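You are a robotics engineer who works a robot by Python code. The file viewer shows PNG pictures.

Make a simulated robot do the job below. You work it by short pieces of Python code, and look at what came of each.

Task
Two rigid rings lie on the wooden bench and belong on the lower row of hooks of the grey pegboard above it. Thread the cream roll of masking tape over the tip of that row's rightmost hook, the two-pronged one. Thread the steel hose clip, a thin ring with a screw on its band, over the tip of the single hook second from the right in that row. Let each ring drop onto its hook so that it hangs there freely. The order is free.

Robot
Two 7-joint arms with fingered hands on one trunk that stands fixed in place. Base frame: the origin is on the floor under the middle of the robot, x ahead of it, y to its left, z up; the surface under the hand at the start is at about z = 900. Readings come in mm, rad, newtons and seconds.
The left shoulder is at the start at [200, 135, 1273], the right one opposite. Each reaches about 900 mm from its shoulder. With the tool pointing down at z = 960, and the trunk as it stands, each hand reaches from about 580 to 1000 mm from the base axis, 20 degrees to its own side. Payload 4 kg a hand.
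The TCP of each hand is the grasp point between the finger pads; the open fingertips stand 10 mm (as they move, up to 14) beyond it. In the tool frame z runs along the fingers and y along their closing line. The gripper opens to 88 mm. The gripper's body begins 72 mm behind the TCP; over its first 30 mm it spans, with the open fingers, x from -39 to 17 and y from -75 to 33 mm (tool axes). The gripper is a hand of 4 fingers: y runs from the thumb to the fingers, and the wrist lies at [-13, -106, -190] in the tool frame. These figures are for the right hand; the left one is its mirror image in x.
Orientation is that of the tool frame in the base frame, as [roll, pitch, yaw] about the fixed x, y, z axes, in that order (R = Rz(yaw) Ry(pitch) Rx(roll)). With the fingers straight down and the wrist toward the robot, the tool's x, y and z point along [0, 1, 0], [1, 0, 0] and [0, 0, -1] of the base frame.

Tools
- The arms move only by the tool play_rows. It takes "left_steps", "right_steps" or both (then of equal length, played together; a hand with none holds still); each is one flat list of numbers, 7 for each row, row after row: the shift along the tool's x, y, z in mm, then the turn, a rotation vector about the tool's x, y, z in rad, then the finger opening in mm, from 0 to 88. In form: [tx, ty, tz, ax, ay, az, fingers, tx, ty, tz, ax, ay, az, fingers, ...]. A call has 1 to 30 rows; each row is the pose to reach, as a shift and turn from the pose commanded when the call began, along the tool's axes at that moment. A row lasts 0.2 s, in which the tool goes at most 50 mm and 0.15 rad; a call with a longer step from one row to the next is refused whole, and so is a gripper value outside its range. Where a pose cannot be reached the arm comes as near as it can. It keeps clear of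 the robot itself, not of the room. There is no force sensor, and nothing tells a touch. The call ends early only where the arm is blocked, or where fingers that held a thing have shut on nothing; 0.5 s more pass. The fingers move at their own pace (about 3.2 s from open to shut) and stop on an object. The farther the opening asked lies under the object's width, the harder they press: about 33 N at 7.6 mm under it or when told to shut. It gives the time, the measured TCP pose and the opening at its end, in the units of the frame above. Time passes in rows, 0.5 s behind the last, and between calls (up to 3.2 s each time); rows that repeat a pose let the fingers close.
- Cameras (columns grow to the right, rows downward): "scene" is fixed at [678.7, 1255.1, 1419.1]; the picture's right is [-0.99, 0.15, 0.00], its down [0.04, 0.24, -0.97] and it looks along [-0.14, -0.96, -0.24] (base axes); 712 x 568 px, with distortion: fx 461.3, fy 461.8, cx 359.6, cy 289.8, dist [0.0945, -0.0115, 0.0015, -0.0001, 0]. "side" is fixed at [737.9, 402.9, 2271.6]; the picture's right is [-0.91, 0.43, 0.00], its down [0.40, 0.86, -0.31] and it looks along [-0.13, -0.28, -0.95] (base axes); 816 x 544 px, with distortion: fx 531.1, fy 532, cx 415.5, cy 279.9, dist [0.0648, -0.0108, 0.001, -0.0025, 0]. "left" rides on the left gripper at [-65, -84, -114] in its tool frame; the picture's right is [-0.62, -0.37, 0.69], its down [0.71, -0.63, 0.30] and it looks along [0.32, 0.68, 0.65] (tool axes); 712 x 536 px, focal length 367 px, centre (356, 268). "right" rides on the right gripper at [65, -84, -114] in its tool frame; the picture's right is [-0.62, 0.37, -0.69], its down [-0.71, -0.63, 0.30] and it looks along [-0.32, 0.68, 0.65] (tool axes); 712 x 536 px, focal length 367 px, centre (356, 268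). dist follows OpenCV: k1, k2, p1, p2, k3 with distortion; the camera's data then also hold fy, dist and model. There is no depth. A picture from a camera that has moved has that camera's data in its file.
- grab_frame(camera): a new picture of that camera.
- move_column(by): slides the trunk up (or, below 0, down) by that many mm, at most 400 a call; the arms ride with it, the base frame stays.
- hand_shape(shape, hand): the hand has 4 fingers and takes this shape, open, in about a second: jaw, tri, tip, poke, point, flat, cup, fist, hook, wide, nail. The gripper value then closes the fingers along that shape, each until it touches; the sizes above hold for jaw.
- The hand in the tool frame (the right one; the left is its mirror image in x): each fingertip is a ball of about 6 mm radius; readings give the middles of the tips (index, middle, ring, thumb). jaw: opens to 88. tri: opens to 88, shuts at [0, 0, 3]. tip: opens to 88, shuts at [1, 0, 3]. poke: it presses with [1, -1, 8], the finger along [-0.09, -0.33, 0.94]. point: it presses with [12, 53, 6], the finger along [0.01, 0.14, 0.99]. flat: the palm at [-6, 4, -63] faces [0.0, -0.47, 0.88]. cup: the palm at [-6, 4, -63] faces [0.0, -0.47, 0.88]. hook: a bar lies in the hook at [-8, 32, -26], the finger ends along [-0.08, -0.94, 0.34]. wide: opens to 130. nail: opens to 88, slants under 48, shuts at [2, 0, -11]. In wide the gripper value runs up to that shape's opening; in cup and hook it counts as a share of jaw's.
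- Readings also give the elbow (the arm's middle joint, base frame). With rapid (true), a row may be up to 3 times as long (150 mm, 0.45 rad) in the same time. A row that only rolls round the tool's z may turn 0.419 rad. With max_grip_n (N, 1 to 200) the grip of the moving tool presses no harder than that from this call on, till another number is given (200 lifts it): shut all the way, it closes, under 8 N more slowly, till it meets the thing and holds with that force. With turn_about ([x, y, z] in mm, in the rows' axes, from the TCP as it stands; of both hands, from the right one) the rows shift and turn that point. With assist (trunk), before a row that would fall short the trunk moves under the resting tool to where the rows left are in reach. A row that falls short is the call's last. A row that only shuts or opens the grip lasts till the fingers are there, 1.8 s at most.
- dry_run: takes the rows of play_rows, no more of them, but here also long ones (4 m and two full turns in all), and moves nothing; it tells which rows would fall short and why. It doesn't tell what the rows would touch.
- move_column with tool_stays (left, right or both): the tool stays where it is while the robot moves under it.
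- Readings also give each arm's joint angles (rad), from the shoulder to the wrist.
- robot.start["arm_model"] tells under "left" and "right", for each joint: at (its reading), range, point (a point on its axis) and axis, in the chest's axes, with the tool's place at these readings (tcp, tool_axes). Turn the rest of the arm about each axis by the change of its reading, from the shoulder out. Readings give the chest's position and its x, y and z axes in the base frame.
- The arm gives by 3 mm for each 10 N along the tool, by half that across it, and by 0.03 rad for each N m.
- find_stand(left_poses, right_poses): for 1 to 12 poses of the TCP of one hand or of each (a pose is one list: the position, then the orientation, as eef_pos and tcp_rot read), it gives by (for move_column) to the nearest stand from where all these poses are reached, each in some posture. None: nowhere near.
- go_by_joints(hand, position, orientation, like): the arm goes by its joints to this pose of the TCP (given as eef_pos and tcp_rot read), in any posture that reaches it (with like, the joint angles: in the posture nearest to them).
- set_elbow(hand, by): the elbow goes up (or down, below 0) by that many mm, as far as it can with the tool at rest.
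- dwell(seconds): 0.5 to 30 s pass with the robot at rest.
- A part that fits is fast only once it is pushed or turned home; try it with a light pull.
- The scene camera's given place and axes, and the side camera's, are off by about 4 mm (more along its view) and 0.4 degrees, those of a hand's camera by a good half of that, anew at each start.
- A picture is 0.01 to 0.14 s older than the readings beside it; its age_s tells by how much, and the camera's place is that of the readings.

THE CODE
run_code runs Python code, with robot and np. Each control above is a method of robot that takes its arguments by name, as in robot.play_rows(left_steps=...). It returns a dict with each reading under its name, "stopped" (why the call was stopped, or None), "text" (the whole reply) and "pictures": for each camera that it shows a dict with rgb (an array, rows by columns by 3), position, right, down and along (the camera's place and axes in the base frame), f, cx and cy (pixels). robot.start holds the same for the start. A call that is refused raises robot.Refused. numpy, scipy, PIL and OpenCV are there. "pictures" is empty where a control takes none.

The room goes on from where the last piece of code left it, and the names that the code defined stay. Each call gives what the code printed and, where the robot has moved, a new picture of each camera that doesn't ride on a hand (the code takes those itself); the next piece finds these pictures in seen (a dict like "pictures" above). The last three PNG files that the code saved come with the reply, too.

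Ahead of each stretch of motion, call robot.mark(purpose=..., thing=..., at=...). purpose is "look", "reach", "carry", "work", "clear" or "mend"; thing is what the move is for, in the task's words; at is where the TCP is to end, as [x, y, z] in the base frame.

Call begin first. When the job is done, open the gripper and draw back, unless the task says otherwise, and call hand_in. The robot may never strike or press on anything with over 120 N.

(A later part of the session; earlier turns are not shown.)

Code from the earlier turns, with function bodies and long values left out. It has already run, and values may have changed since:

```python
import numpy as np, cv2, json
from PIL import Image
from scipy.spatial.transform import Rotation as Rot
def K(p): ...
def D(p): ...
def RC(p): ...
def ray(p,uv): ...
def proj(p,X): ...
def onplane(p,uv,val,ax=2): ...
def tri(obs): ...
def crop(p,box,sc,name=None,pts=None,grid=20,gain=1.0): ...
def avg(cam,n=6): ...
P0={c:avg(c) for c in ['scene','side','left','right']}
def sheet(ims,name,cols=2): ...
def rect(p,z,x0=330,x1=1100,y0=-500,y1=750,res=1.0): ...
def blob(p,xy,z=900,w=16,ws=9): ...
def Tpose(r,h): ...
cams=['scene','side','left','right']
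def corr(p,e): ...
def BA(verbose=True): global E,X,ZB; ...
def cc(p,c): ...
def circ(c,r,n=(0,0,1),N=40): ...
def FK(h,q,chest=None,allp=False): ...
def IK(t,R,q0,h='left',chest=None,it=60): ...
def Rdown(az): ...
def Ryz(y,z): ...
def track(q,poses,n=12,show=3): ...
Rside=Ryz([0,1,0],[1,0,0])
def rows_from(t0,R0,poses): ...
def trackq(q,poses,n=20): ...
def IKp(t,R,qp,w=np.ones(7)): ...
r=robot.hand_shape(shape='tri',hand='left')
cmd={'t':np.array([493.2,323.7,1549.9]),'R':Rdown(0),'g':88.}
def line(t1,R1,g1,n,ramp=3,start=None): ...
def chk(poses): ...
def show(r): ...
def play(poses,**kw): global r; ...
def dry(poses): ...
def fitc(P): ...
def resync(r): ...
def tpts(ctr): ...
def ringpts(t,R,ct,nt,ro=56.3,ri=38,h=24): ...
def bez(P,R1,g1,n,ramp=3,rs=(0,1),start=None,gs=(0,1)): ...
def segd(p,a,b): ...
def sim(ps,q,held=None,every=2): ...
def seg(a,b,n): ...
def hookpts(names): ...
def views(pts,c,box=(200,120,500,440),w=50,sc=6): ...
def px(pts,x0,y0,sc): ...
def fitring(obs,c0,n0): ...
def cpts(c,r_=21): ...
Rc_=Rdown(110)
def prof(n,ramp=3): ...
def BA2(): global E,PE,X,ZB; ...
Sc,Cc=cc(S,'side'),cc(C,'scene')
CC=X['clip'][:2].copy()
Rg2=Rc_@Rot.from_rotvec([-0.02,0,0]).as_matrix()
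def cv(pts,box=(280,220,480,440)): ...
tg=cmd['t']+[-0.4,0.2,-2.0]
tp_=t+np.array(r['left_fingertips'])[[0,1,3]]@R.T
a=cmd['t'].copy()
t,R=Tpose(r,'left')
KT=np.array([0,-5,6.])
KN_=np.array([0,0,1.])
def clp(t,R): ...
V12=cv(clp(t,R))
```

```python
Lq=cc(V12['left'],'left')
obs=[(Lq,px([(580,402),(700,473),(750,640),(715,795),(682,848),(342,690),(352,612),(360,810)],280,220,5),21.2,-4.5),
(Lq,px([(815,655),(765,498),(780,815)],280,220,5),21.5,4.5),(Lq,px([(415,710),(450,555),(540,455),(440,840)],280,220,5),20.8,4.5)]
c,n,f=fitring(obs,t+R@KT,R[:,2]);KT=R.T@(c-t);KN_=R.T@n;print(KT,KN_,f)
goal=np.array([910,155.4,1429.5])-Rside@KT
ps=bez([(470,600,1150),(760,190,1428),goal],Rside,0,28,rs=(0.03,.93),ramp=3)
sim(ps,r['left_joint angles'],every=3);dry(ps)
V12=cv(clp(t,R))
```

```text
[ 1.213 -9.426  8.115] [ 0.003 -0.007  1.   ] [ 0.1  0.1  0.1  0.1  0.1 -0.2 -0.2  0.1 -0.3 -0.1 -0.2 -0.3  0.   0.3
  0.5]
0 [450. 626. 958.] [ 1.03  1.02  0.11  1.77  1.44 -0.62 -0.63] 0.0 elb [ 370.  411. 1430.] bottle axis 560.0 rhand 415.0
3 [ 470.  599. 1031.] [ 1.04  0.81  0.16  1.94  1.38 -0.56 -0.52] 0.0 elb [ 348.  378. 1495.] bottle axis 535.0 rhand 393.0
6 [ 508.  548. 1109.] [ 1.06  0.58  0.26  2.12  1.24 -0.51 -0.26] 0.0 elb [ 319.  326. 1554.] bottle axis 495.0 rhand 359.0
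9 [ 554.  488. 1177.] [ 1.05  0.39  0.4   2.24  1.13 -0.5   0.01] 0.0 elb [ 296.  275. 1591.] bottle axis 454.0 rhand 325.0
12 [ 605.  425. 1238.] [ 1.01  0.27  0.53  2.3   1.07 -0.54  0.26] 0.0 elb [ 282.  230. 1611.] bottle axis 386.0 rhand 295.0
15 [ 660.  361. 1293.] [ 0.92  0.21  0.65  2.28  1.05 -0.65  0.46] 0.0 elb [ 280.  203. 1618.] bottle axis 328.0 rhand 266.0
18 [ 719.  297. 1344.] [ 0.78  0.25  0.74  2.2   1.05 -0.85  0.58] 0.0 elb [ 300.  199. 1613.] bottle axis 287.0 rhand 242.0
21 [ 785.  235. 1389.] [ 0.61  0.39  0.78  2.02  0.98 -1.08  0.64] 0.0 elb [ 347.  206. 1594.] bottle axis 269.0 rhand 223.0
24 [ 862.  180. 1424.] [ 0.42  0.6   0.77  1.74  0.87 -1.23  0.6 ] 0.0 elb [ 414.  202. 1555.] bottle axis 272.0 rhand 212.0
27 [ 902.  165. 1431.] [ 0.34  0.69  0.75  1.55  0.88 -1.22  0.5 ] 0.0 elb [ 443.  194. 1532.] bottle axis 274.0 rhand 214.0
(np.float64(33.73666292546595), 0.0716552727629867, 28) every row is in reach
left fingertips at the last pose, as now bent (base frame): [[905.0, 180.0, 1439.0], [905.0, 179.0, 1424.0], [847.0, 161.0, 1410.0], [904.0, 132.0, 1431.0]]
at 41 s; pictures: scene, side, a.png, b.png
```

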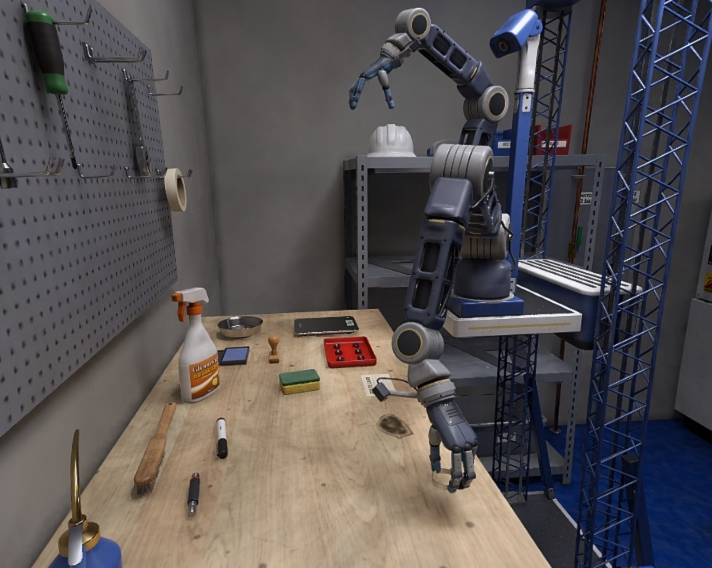

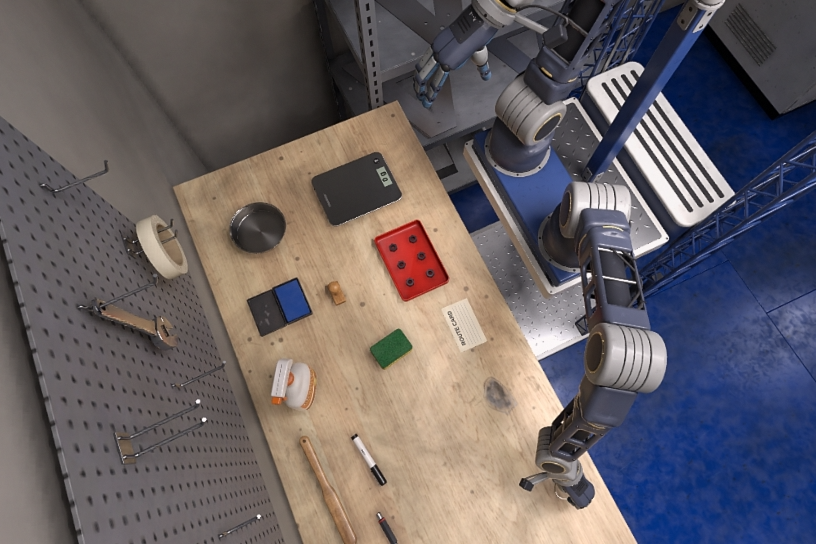

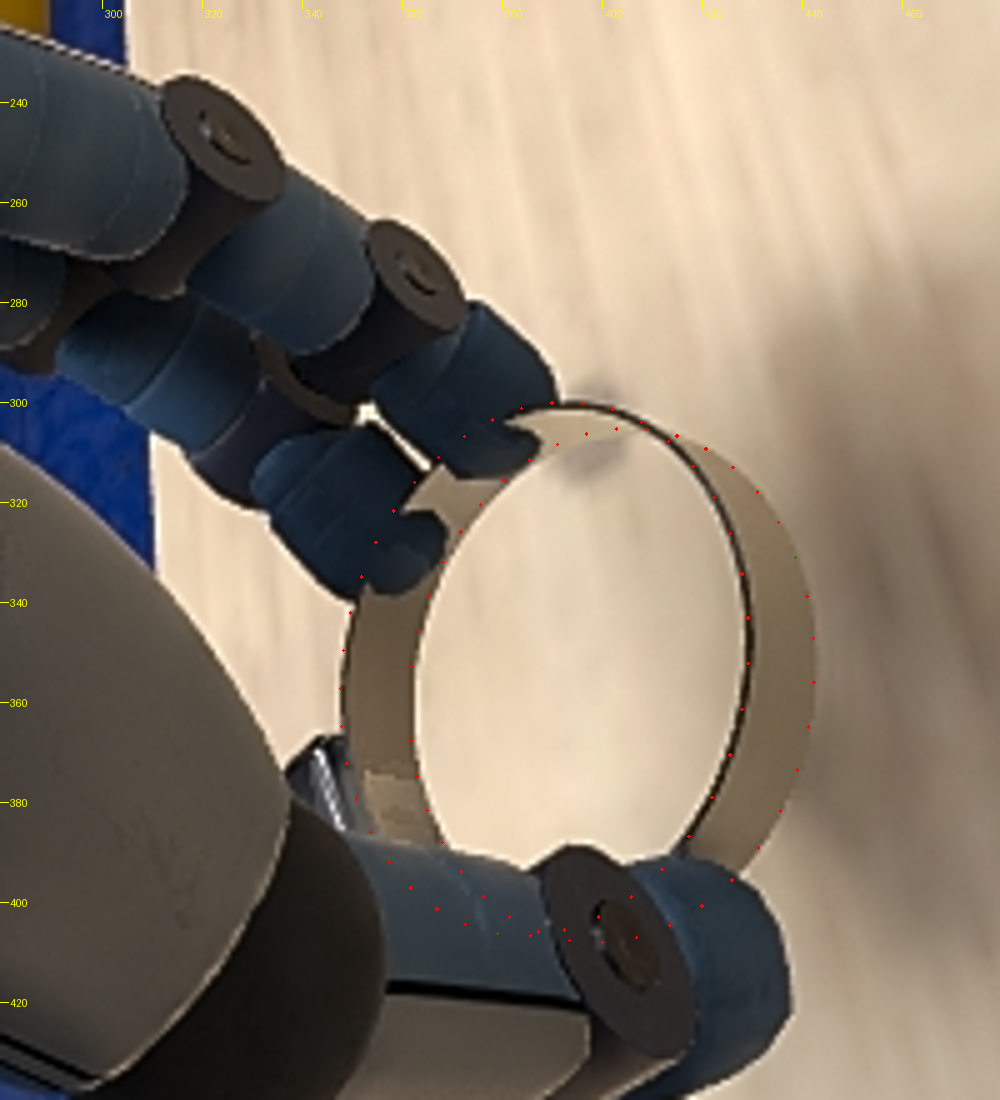

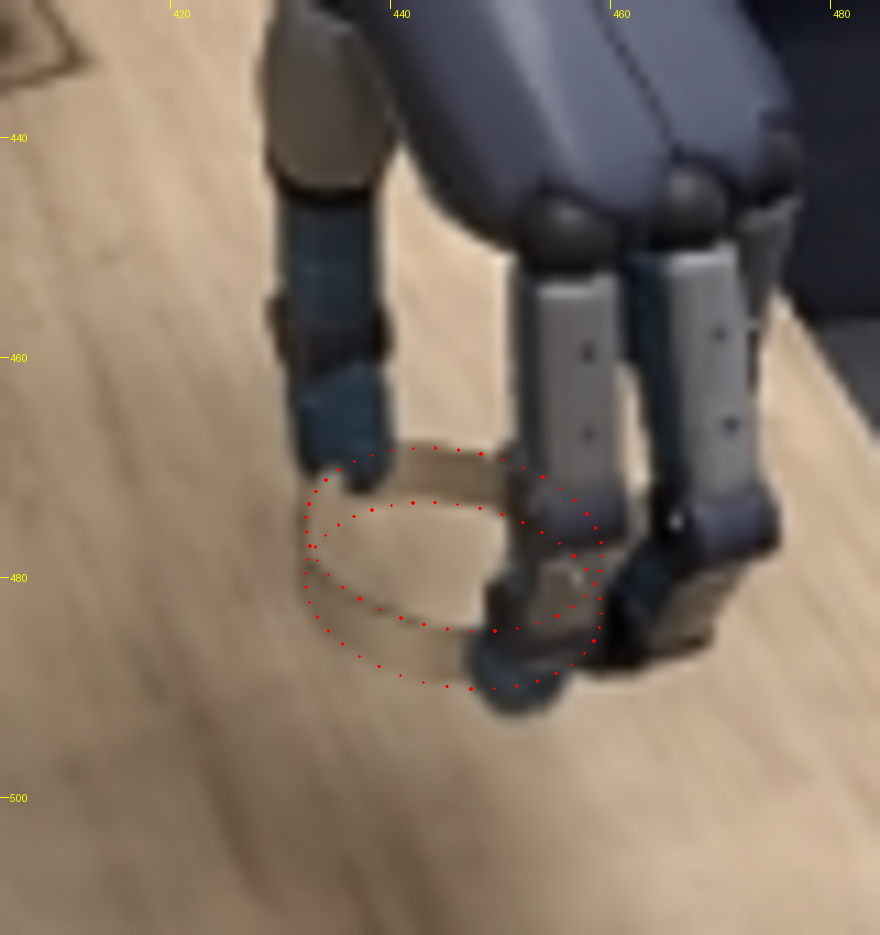

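```python
play(ps)
t,R=Tpose(r,'left');r13=r;print(t+R@KT)
HS=hookpts([('sTip','sBend','sRoot')])
V13=views(np.vstack([clp(t,R),HS]),[935,156,1428],box=(300,240,580,500),w=40,sc=8)
```

```text
stopped None t 47.5 pos [ 902.3  165.2 1431.4] err [0.4 0.4 0.7] roterr [ 0.003  0.    -0.   ] gap 30.2
 tips [[-6.6, 14.6, 4.8], [6.4, 13.2, 4.0], [20.6, -3.5, -56.1], [-0.6, -34.2, 2.1]] 
 q [0.34, 0.679, 0.738, 1.559, 0.881, -1.208, 0.506] elbow [442.2, 196.7, 1532.8] chest [200.8, -2.8, 1273.0]
[ 910.415  155.778 1430.16 ]
at 48 s; pictures: scene, side, a.png, b.png
```

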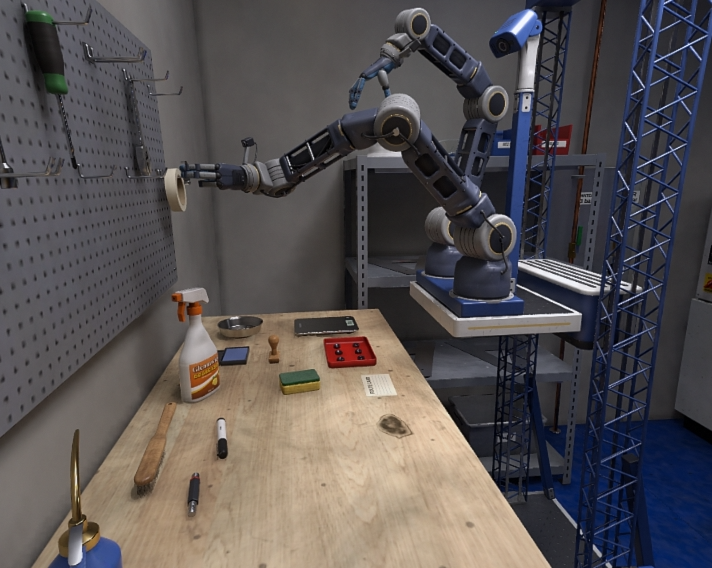

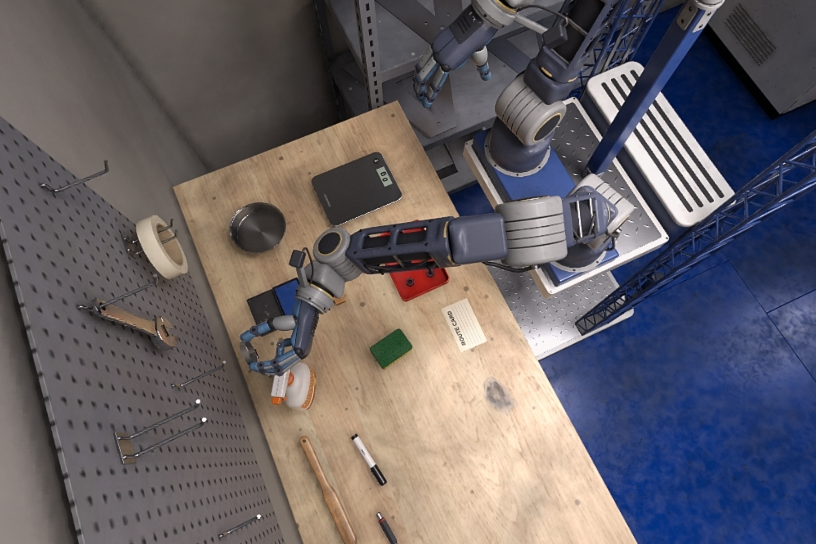

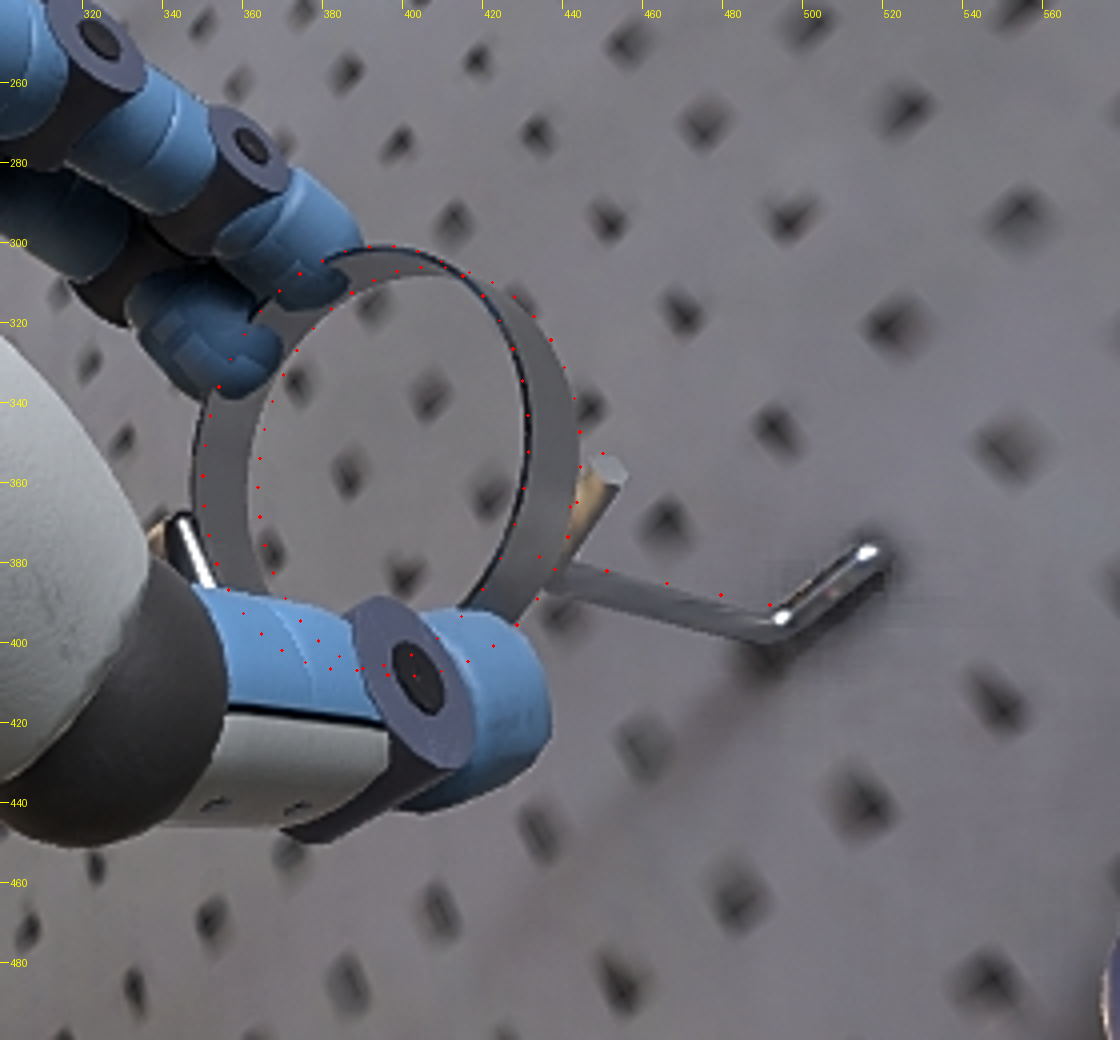

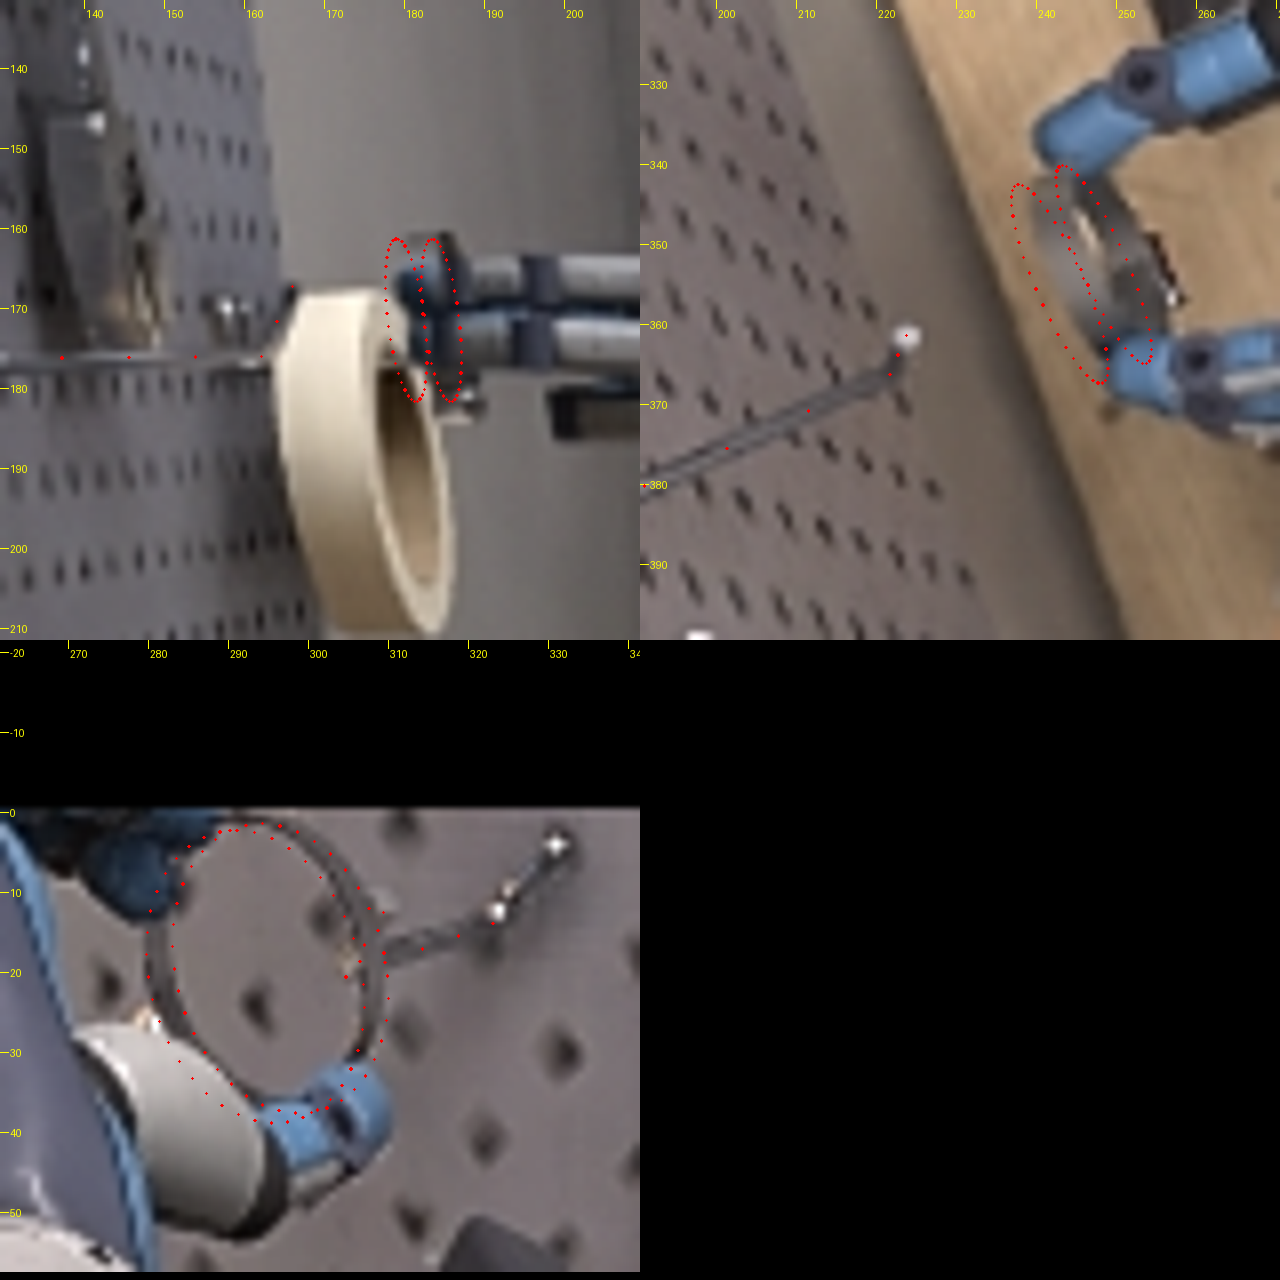

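```python
a=cmd['t'].copy()
d=[(4,-.5,-.7),(12,-1,-1.5),(21,-1,-1.5),(30,-1,-1.5),(39,-1,-2.5),(48,-1,-5),(56,-1,-9),(63,-1,-14),(68,-1,-19.5),(71,-1,-24),(72,-1,-26.5)]
robot.mark(purpose="carry",thing="steel hose clip",at=[float(v) for v in (a+d[-1]).round(0)])
play([(a+x,Rside,0) for x in d])
t,R=Tpose(r,'left');print(t+R@KT)
V14=views(np.vstack([clp(t,R),HS]),[970,156,1412],box=(280,200,560,480),w=40,sc=8)
```

```text
stopped None t 50.0 pos [ 974.3  164.7 1405.2] err [0.4 0.9 1. ] roterr [0.003 0.003 0.001] gap 30.2
 tips [[-6.6, 14.6, 4.8], [6.4, 13.2, 4.0], [20.6, -3.5, -56.1], [-0.6, -34.2, 2.1]] 
 q [0.239, 0.897, 0.703, 1.22, 0.833, -1.14, 0.387] elbow [496.4, 181.6, 1475.0] chest [200.8, -2.9, 1271.0]
[ 982.42   155.287 1403.928]
at 50 s; pictures: scene, side, a.png, b.png
```

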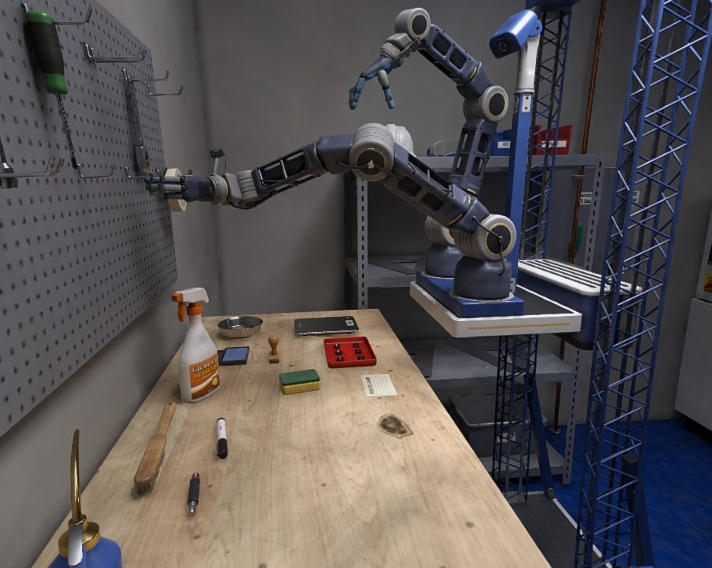

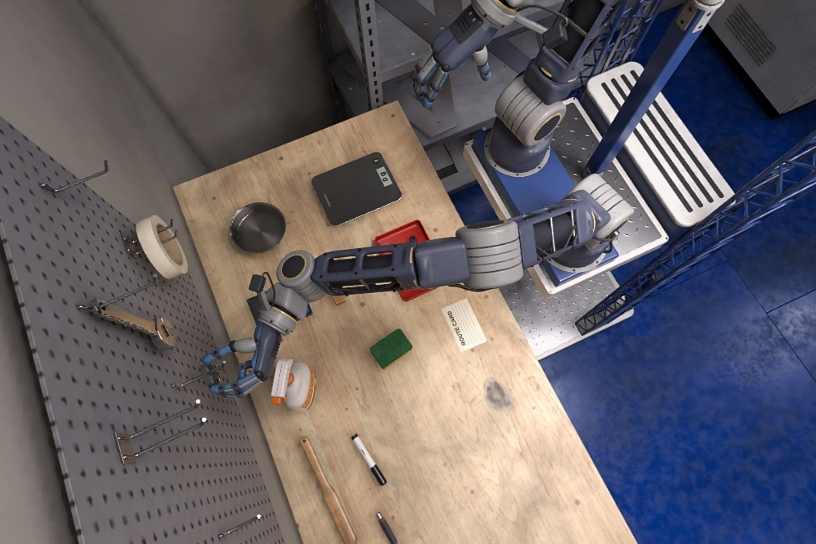

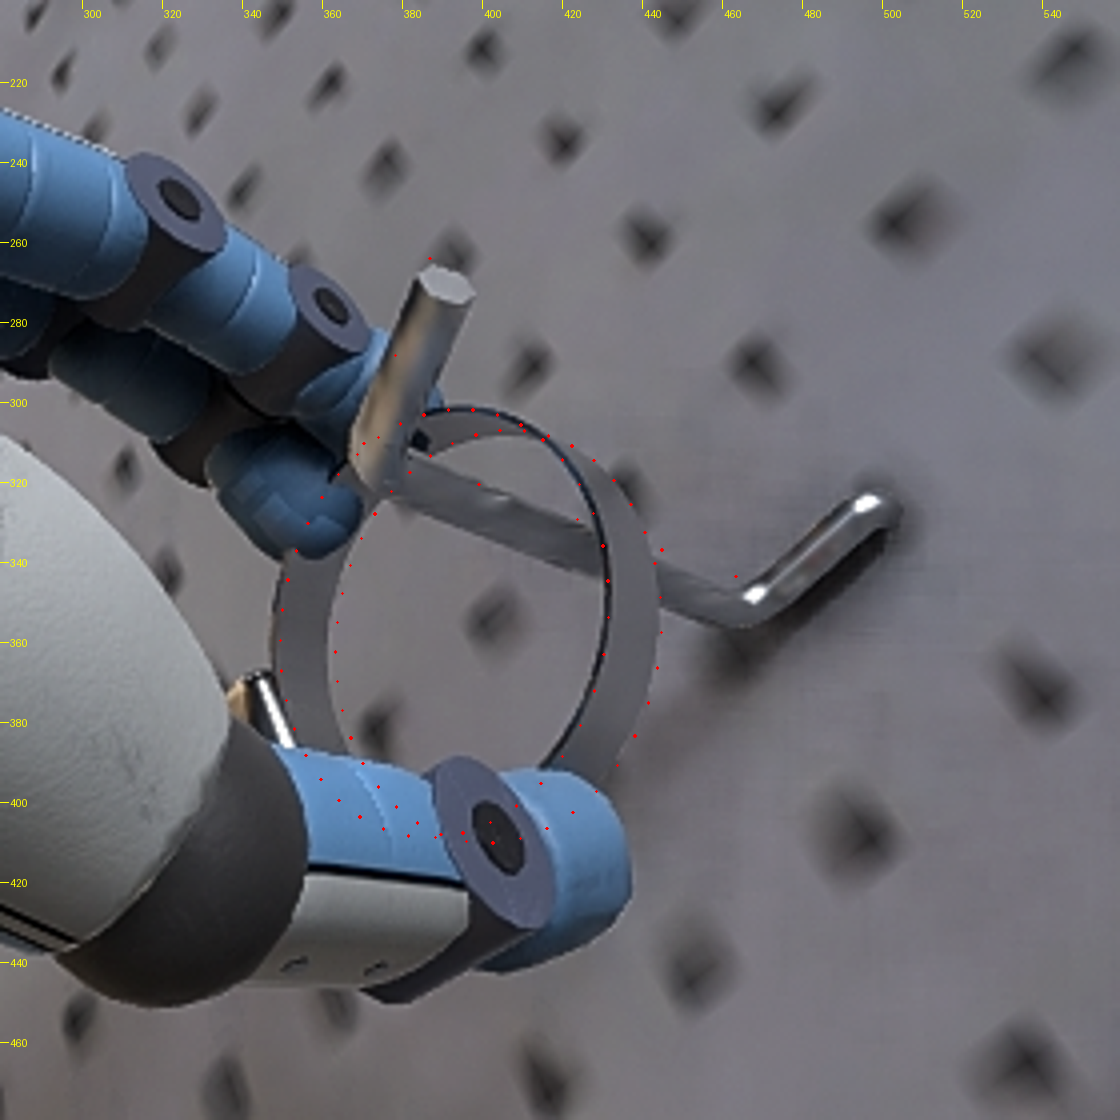

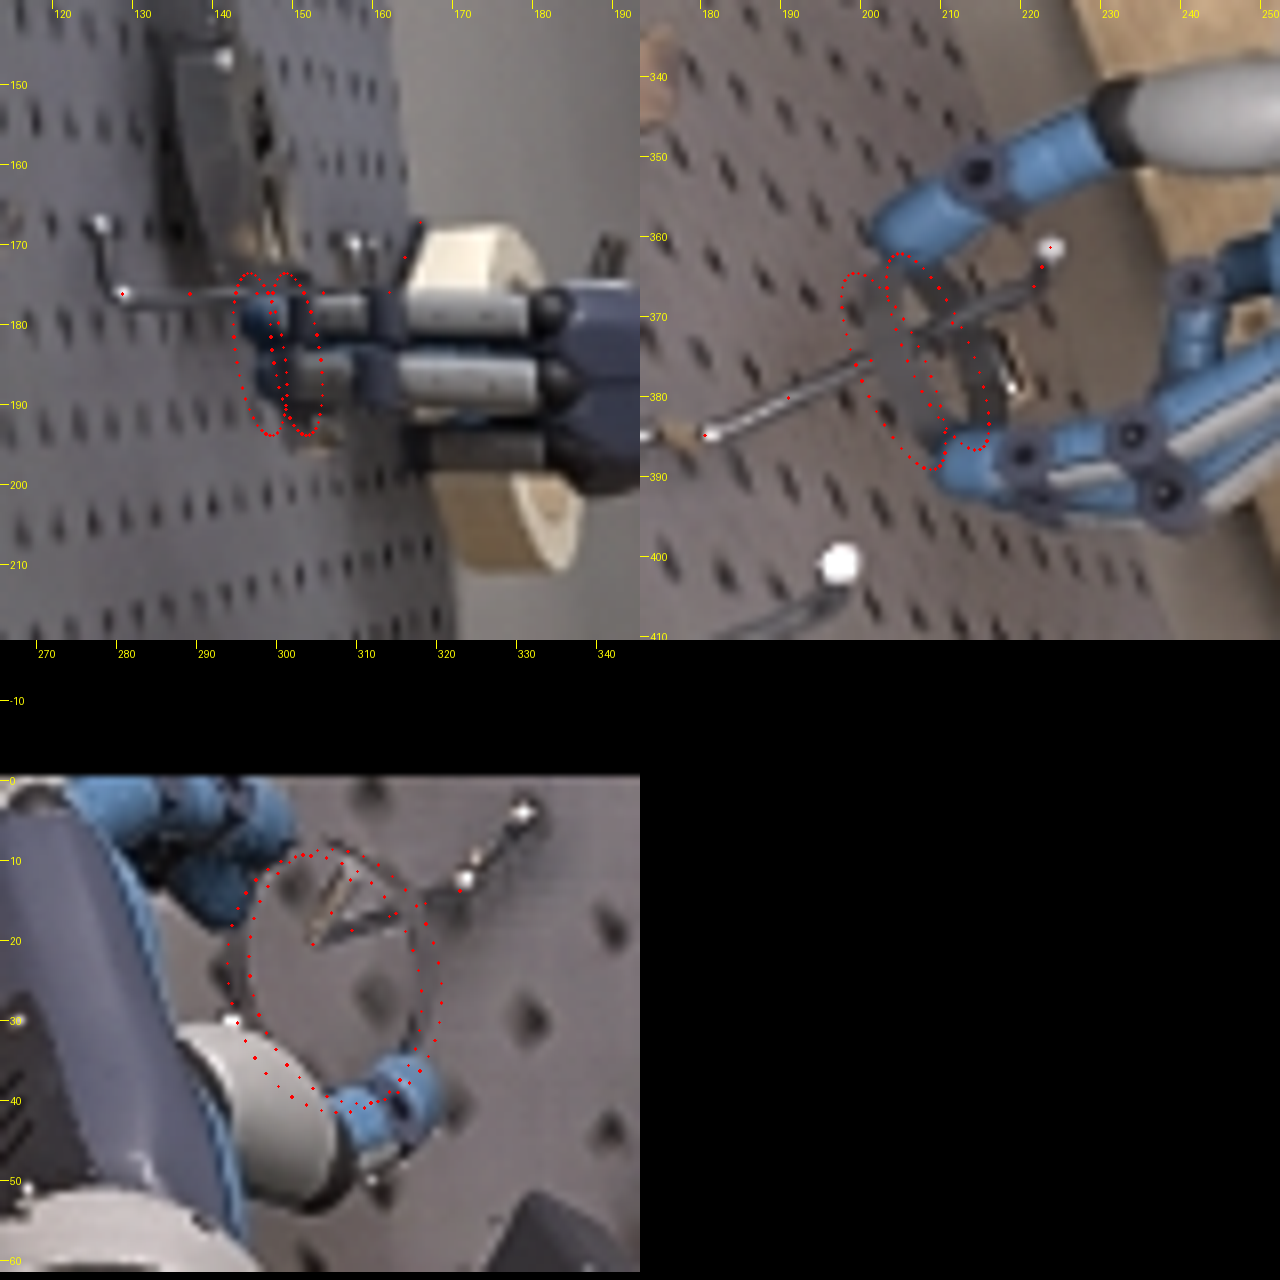

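```python
a=cmd['t'].copy()
d=[(0,-1.5,-2),(0,-3,-3),(0,-5,-3),(0,-7,-3),(0,-8.5,-3),(0,-9.5,-3),(0,-10,-3)]
robot.mark(purpose="clear",thing="steel hose clip",at=[float(v) for v in (a+d[-1]).round(0)])
play([(a+x,Rside,72) for x in d])
V15=views(HS,[970,156,1412],box=(280,200,560,480),w=40,sc=8)
```

```text
stopped None t 51.9 pos [ 974.3  153.8 1400.5] err [ 0.4 -0.  -0.7] roterr [0.003 0.003 0.001] gap 70.9
 tips [[-7.2, 42.1, 2.9], [6.5, 41.2, 3.2], [21.8, -5.9, -46.3], [-0.1, -43.2, 3.2]] 
 q [0.22, 0.906, 0.7, 1.216, 0.834, -1.157, 0.391] elbow [499.5, 179.4, 1467.9] chest [200.8, -3.0, 1271.0]
at 52 s; pictures: scene, side, a.png, b.png
```

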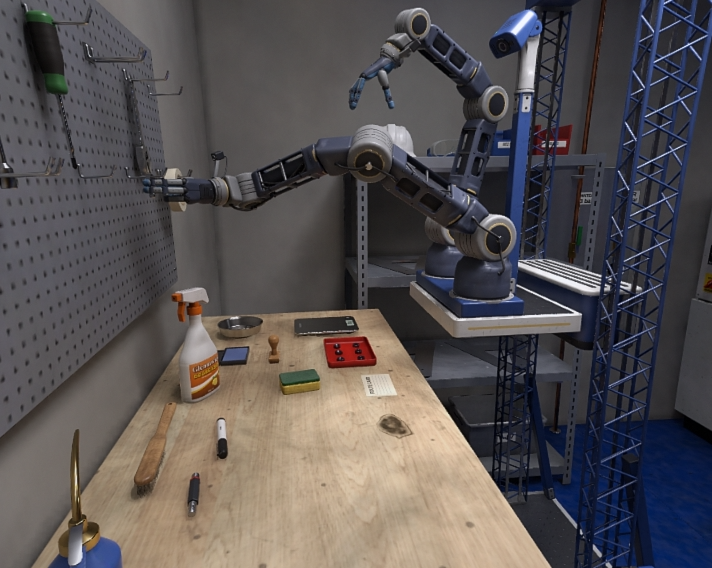

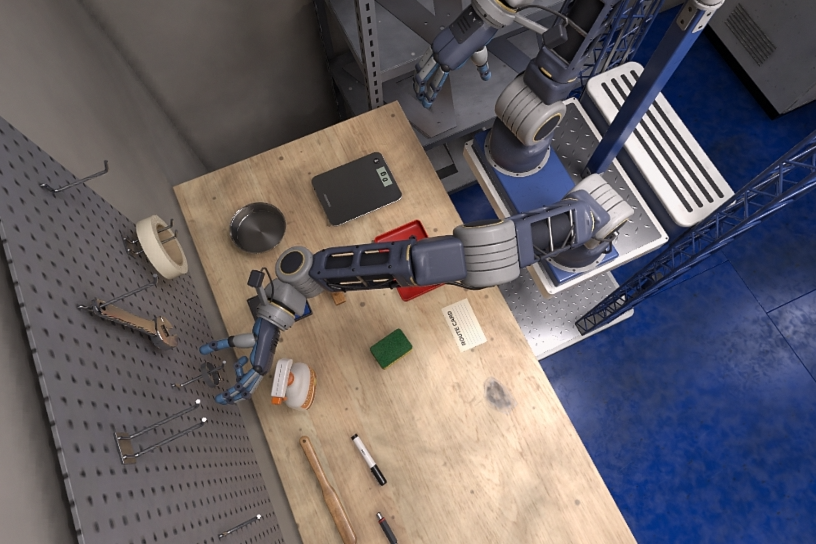

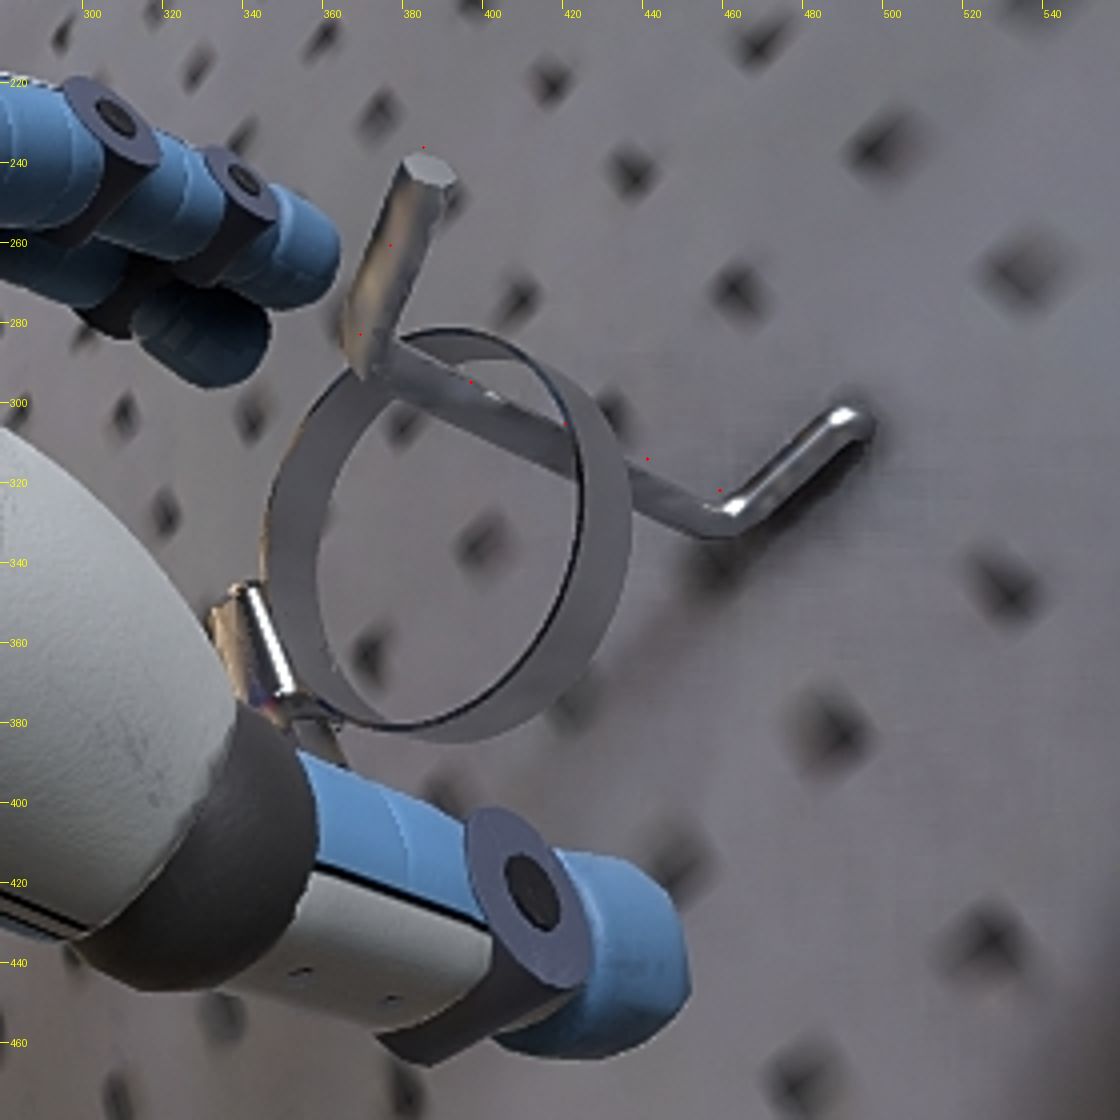

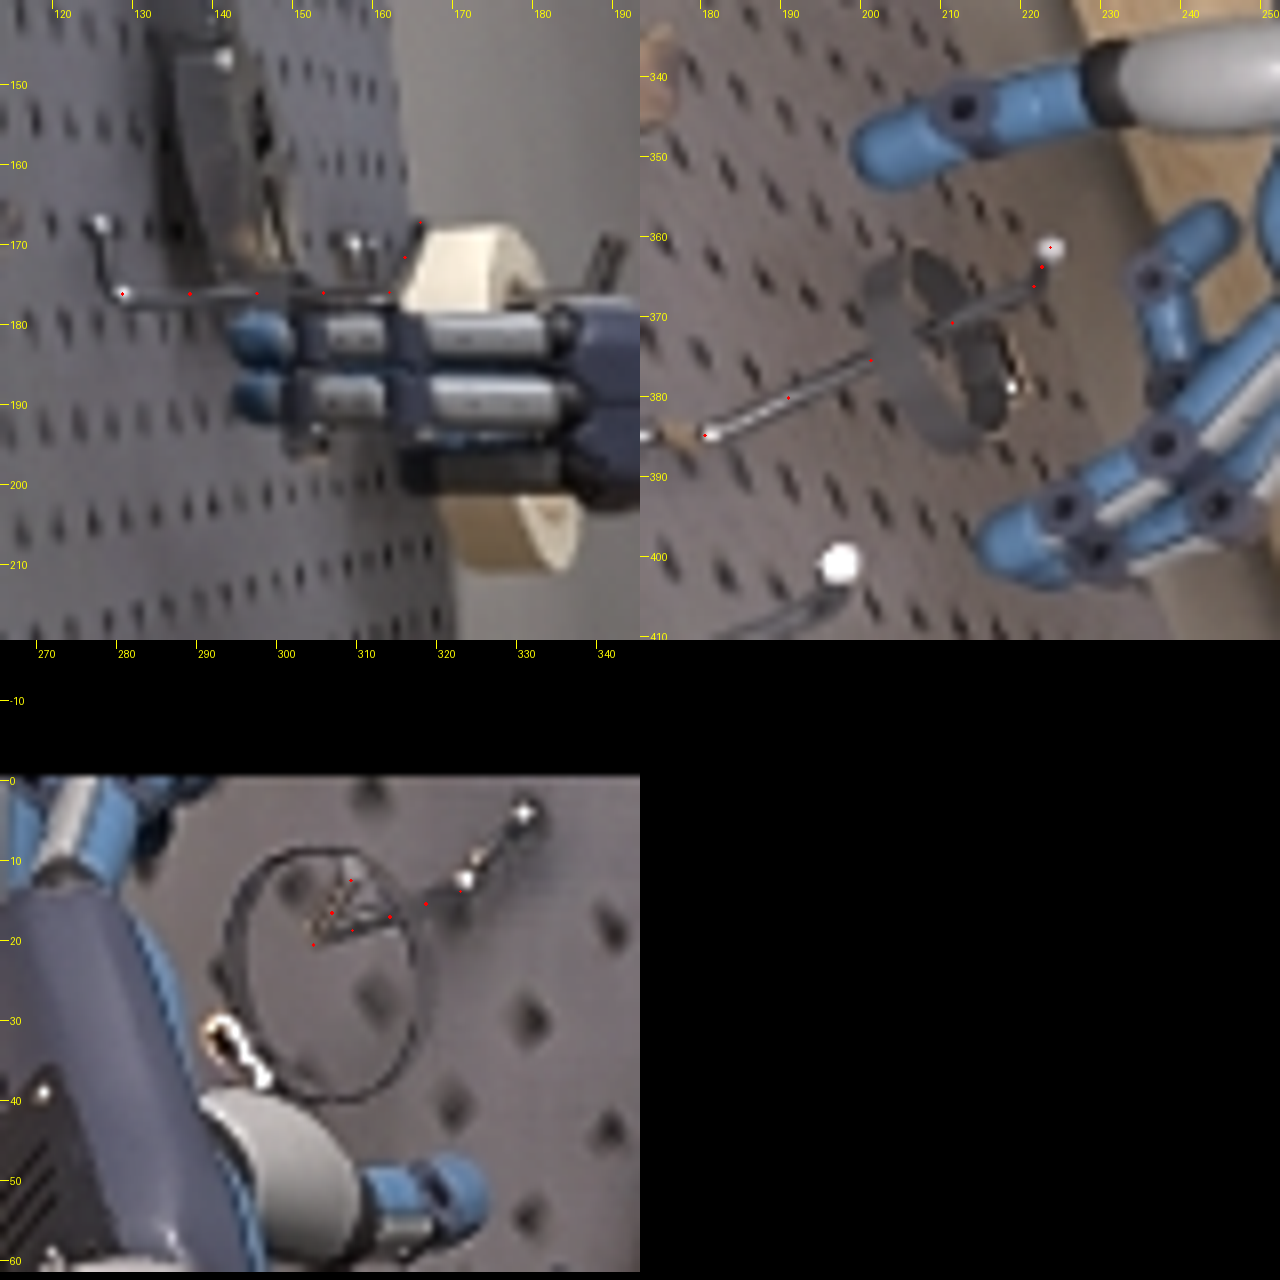

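```python
e=cmd['t']+[-170,0,0]
robot.mark(purpose="clear",thing="steel hose clip",at=[float(v) for v in e.round(0)])
play(line(e,Rside,88,9,ramp=3))
V={k:avg(k,3) for k in cams}
sheet([crop(V['side'],(100,195,260,405),4,gain=1.3),crop(V['scene'],(80,90,240,300),4,gain=1.4)],'a.png')
sheet([Image.fromarray(V['left']['rgb']),Image.fromarray(V['right']['rgb'])],'b.png')
sheet([Image.fromarray(np.clip(np.abs(V[k]['rgb'].astype(int)-P0[k]['rgb'])*3,0,255).astype(np.uint8)) for k in ['scene','side']],'c.png')
```

```text
stopped None t 54.1 pos [ 803.5  153.6 1401.5] err [-0.4 -0.2  0.3] roterr [0.003 0.002 0.001] gap 86.3
 tips [[-6.2, 47.2, 3.5], [6.7, 49.0, 2.8], [21.8, -5.9, -46.3], [0.1, -50.1, 1.7]] 
 q [0.428, 0.511, 0.803, 1.974, 0.895, -1.356, 0.733] elbow [391.2, 192.5, 1573.8] chest [201.3, -3.1, 1273.2]
at 54 s; pictures: scene, side, a.png, b.png, c.png
```

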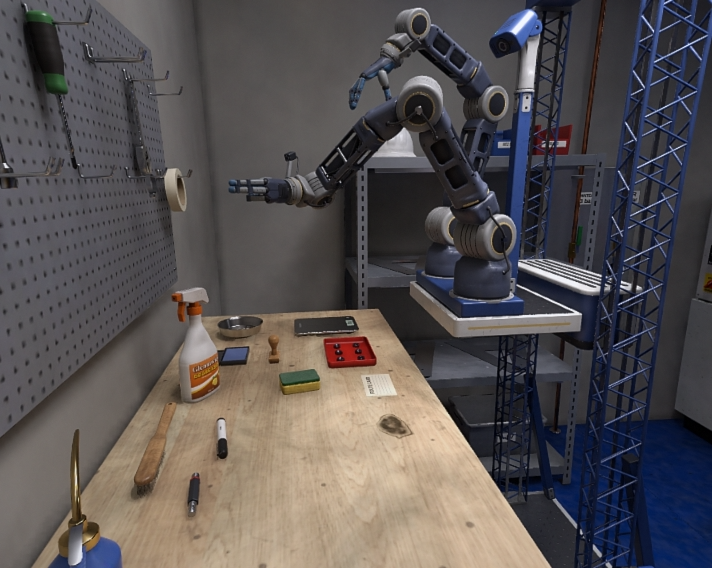

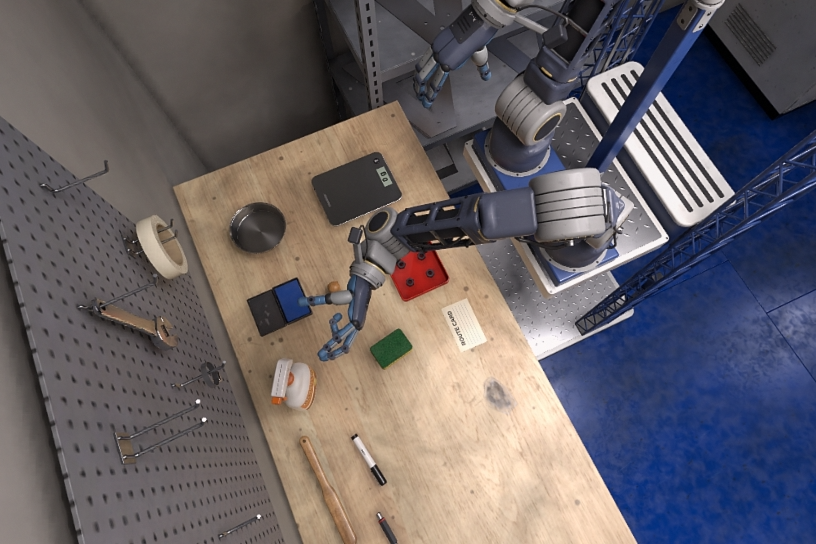

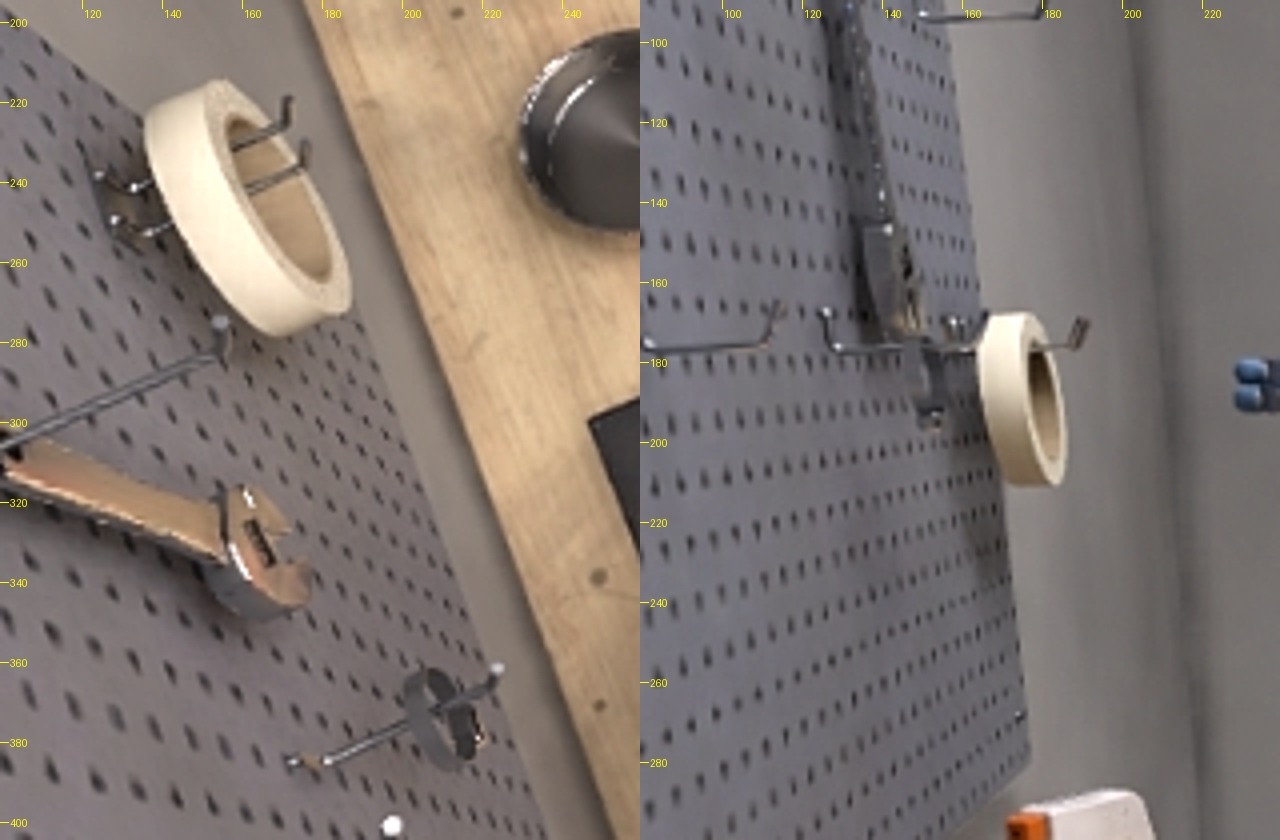

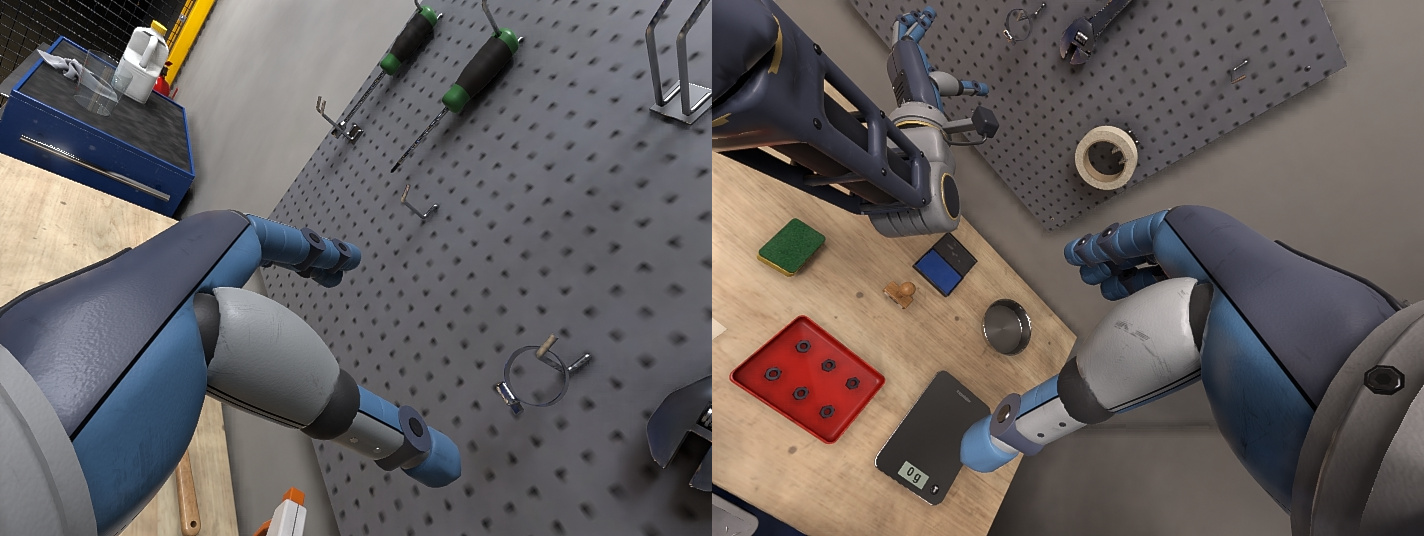

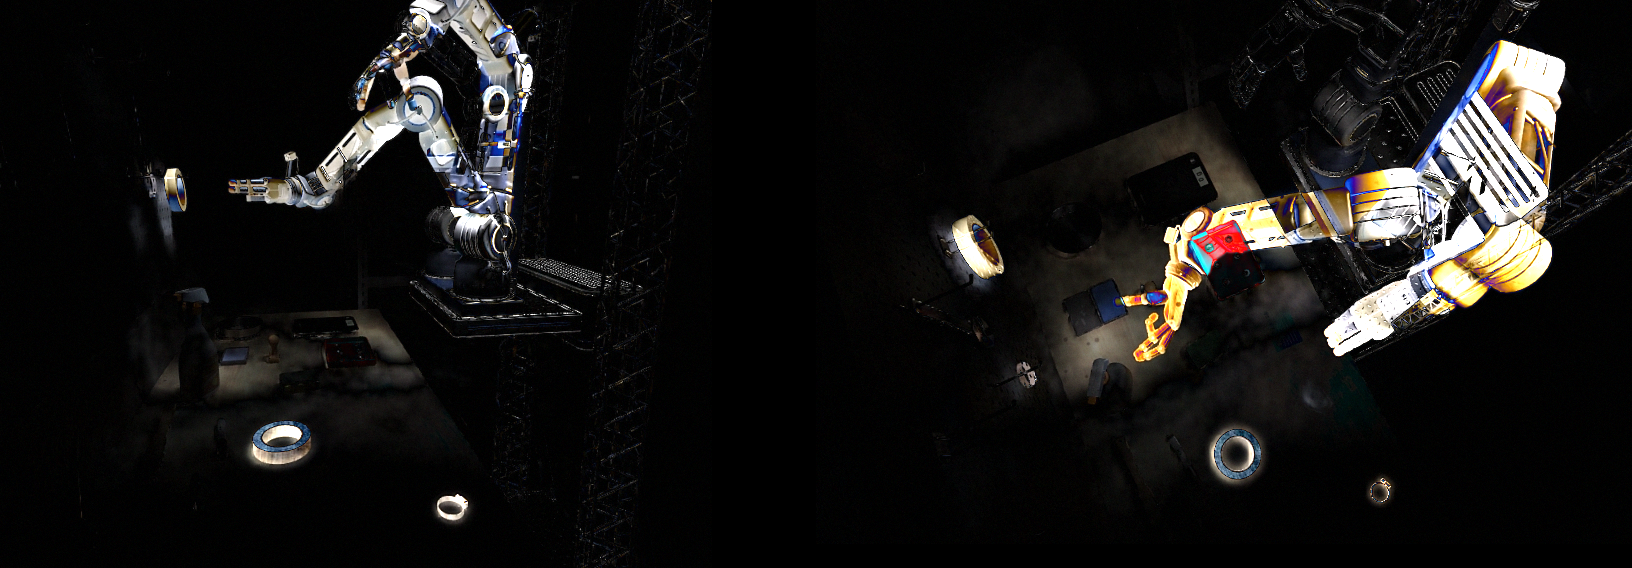

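Request:
hand_in()

```text
Handed in.
```

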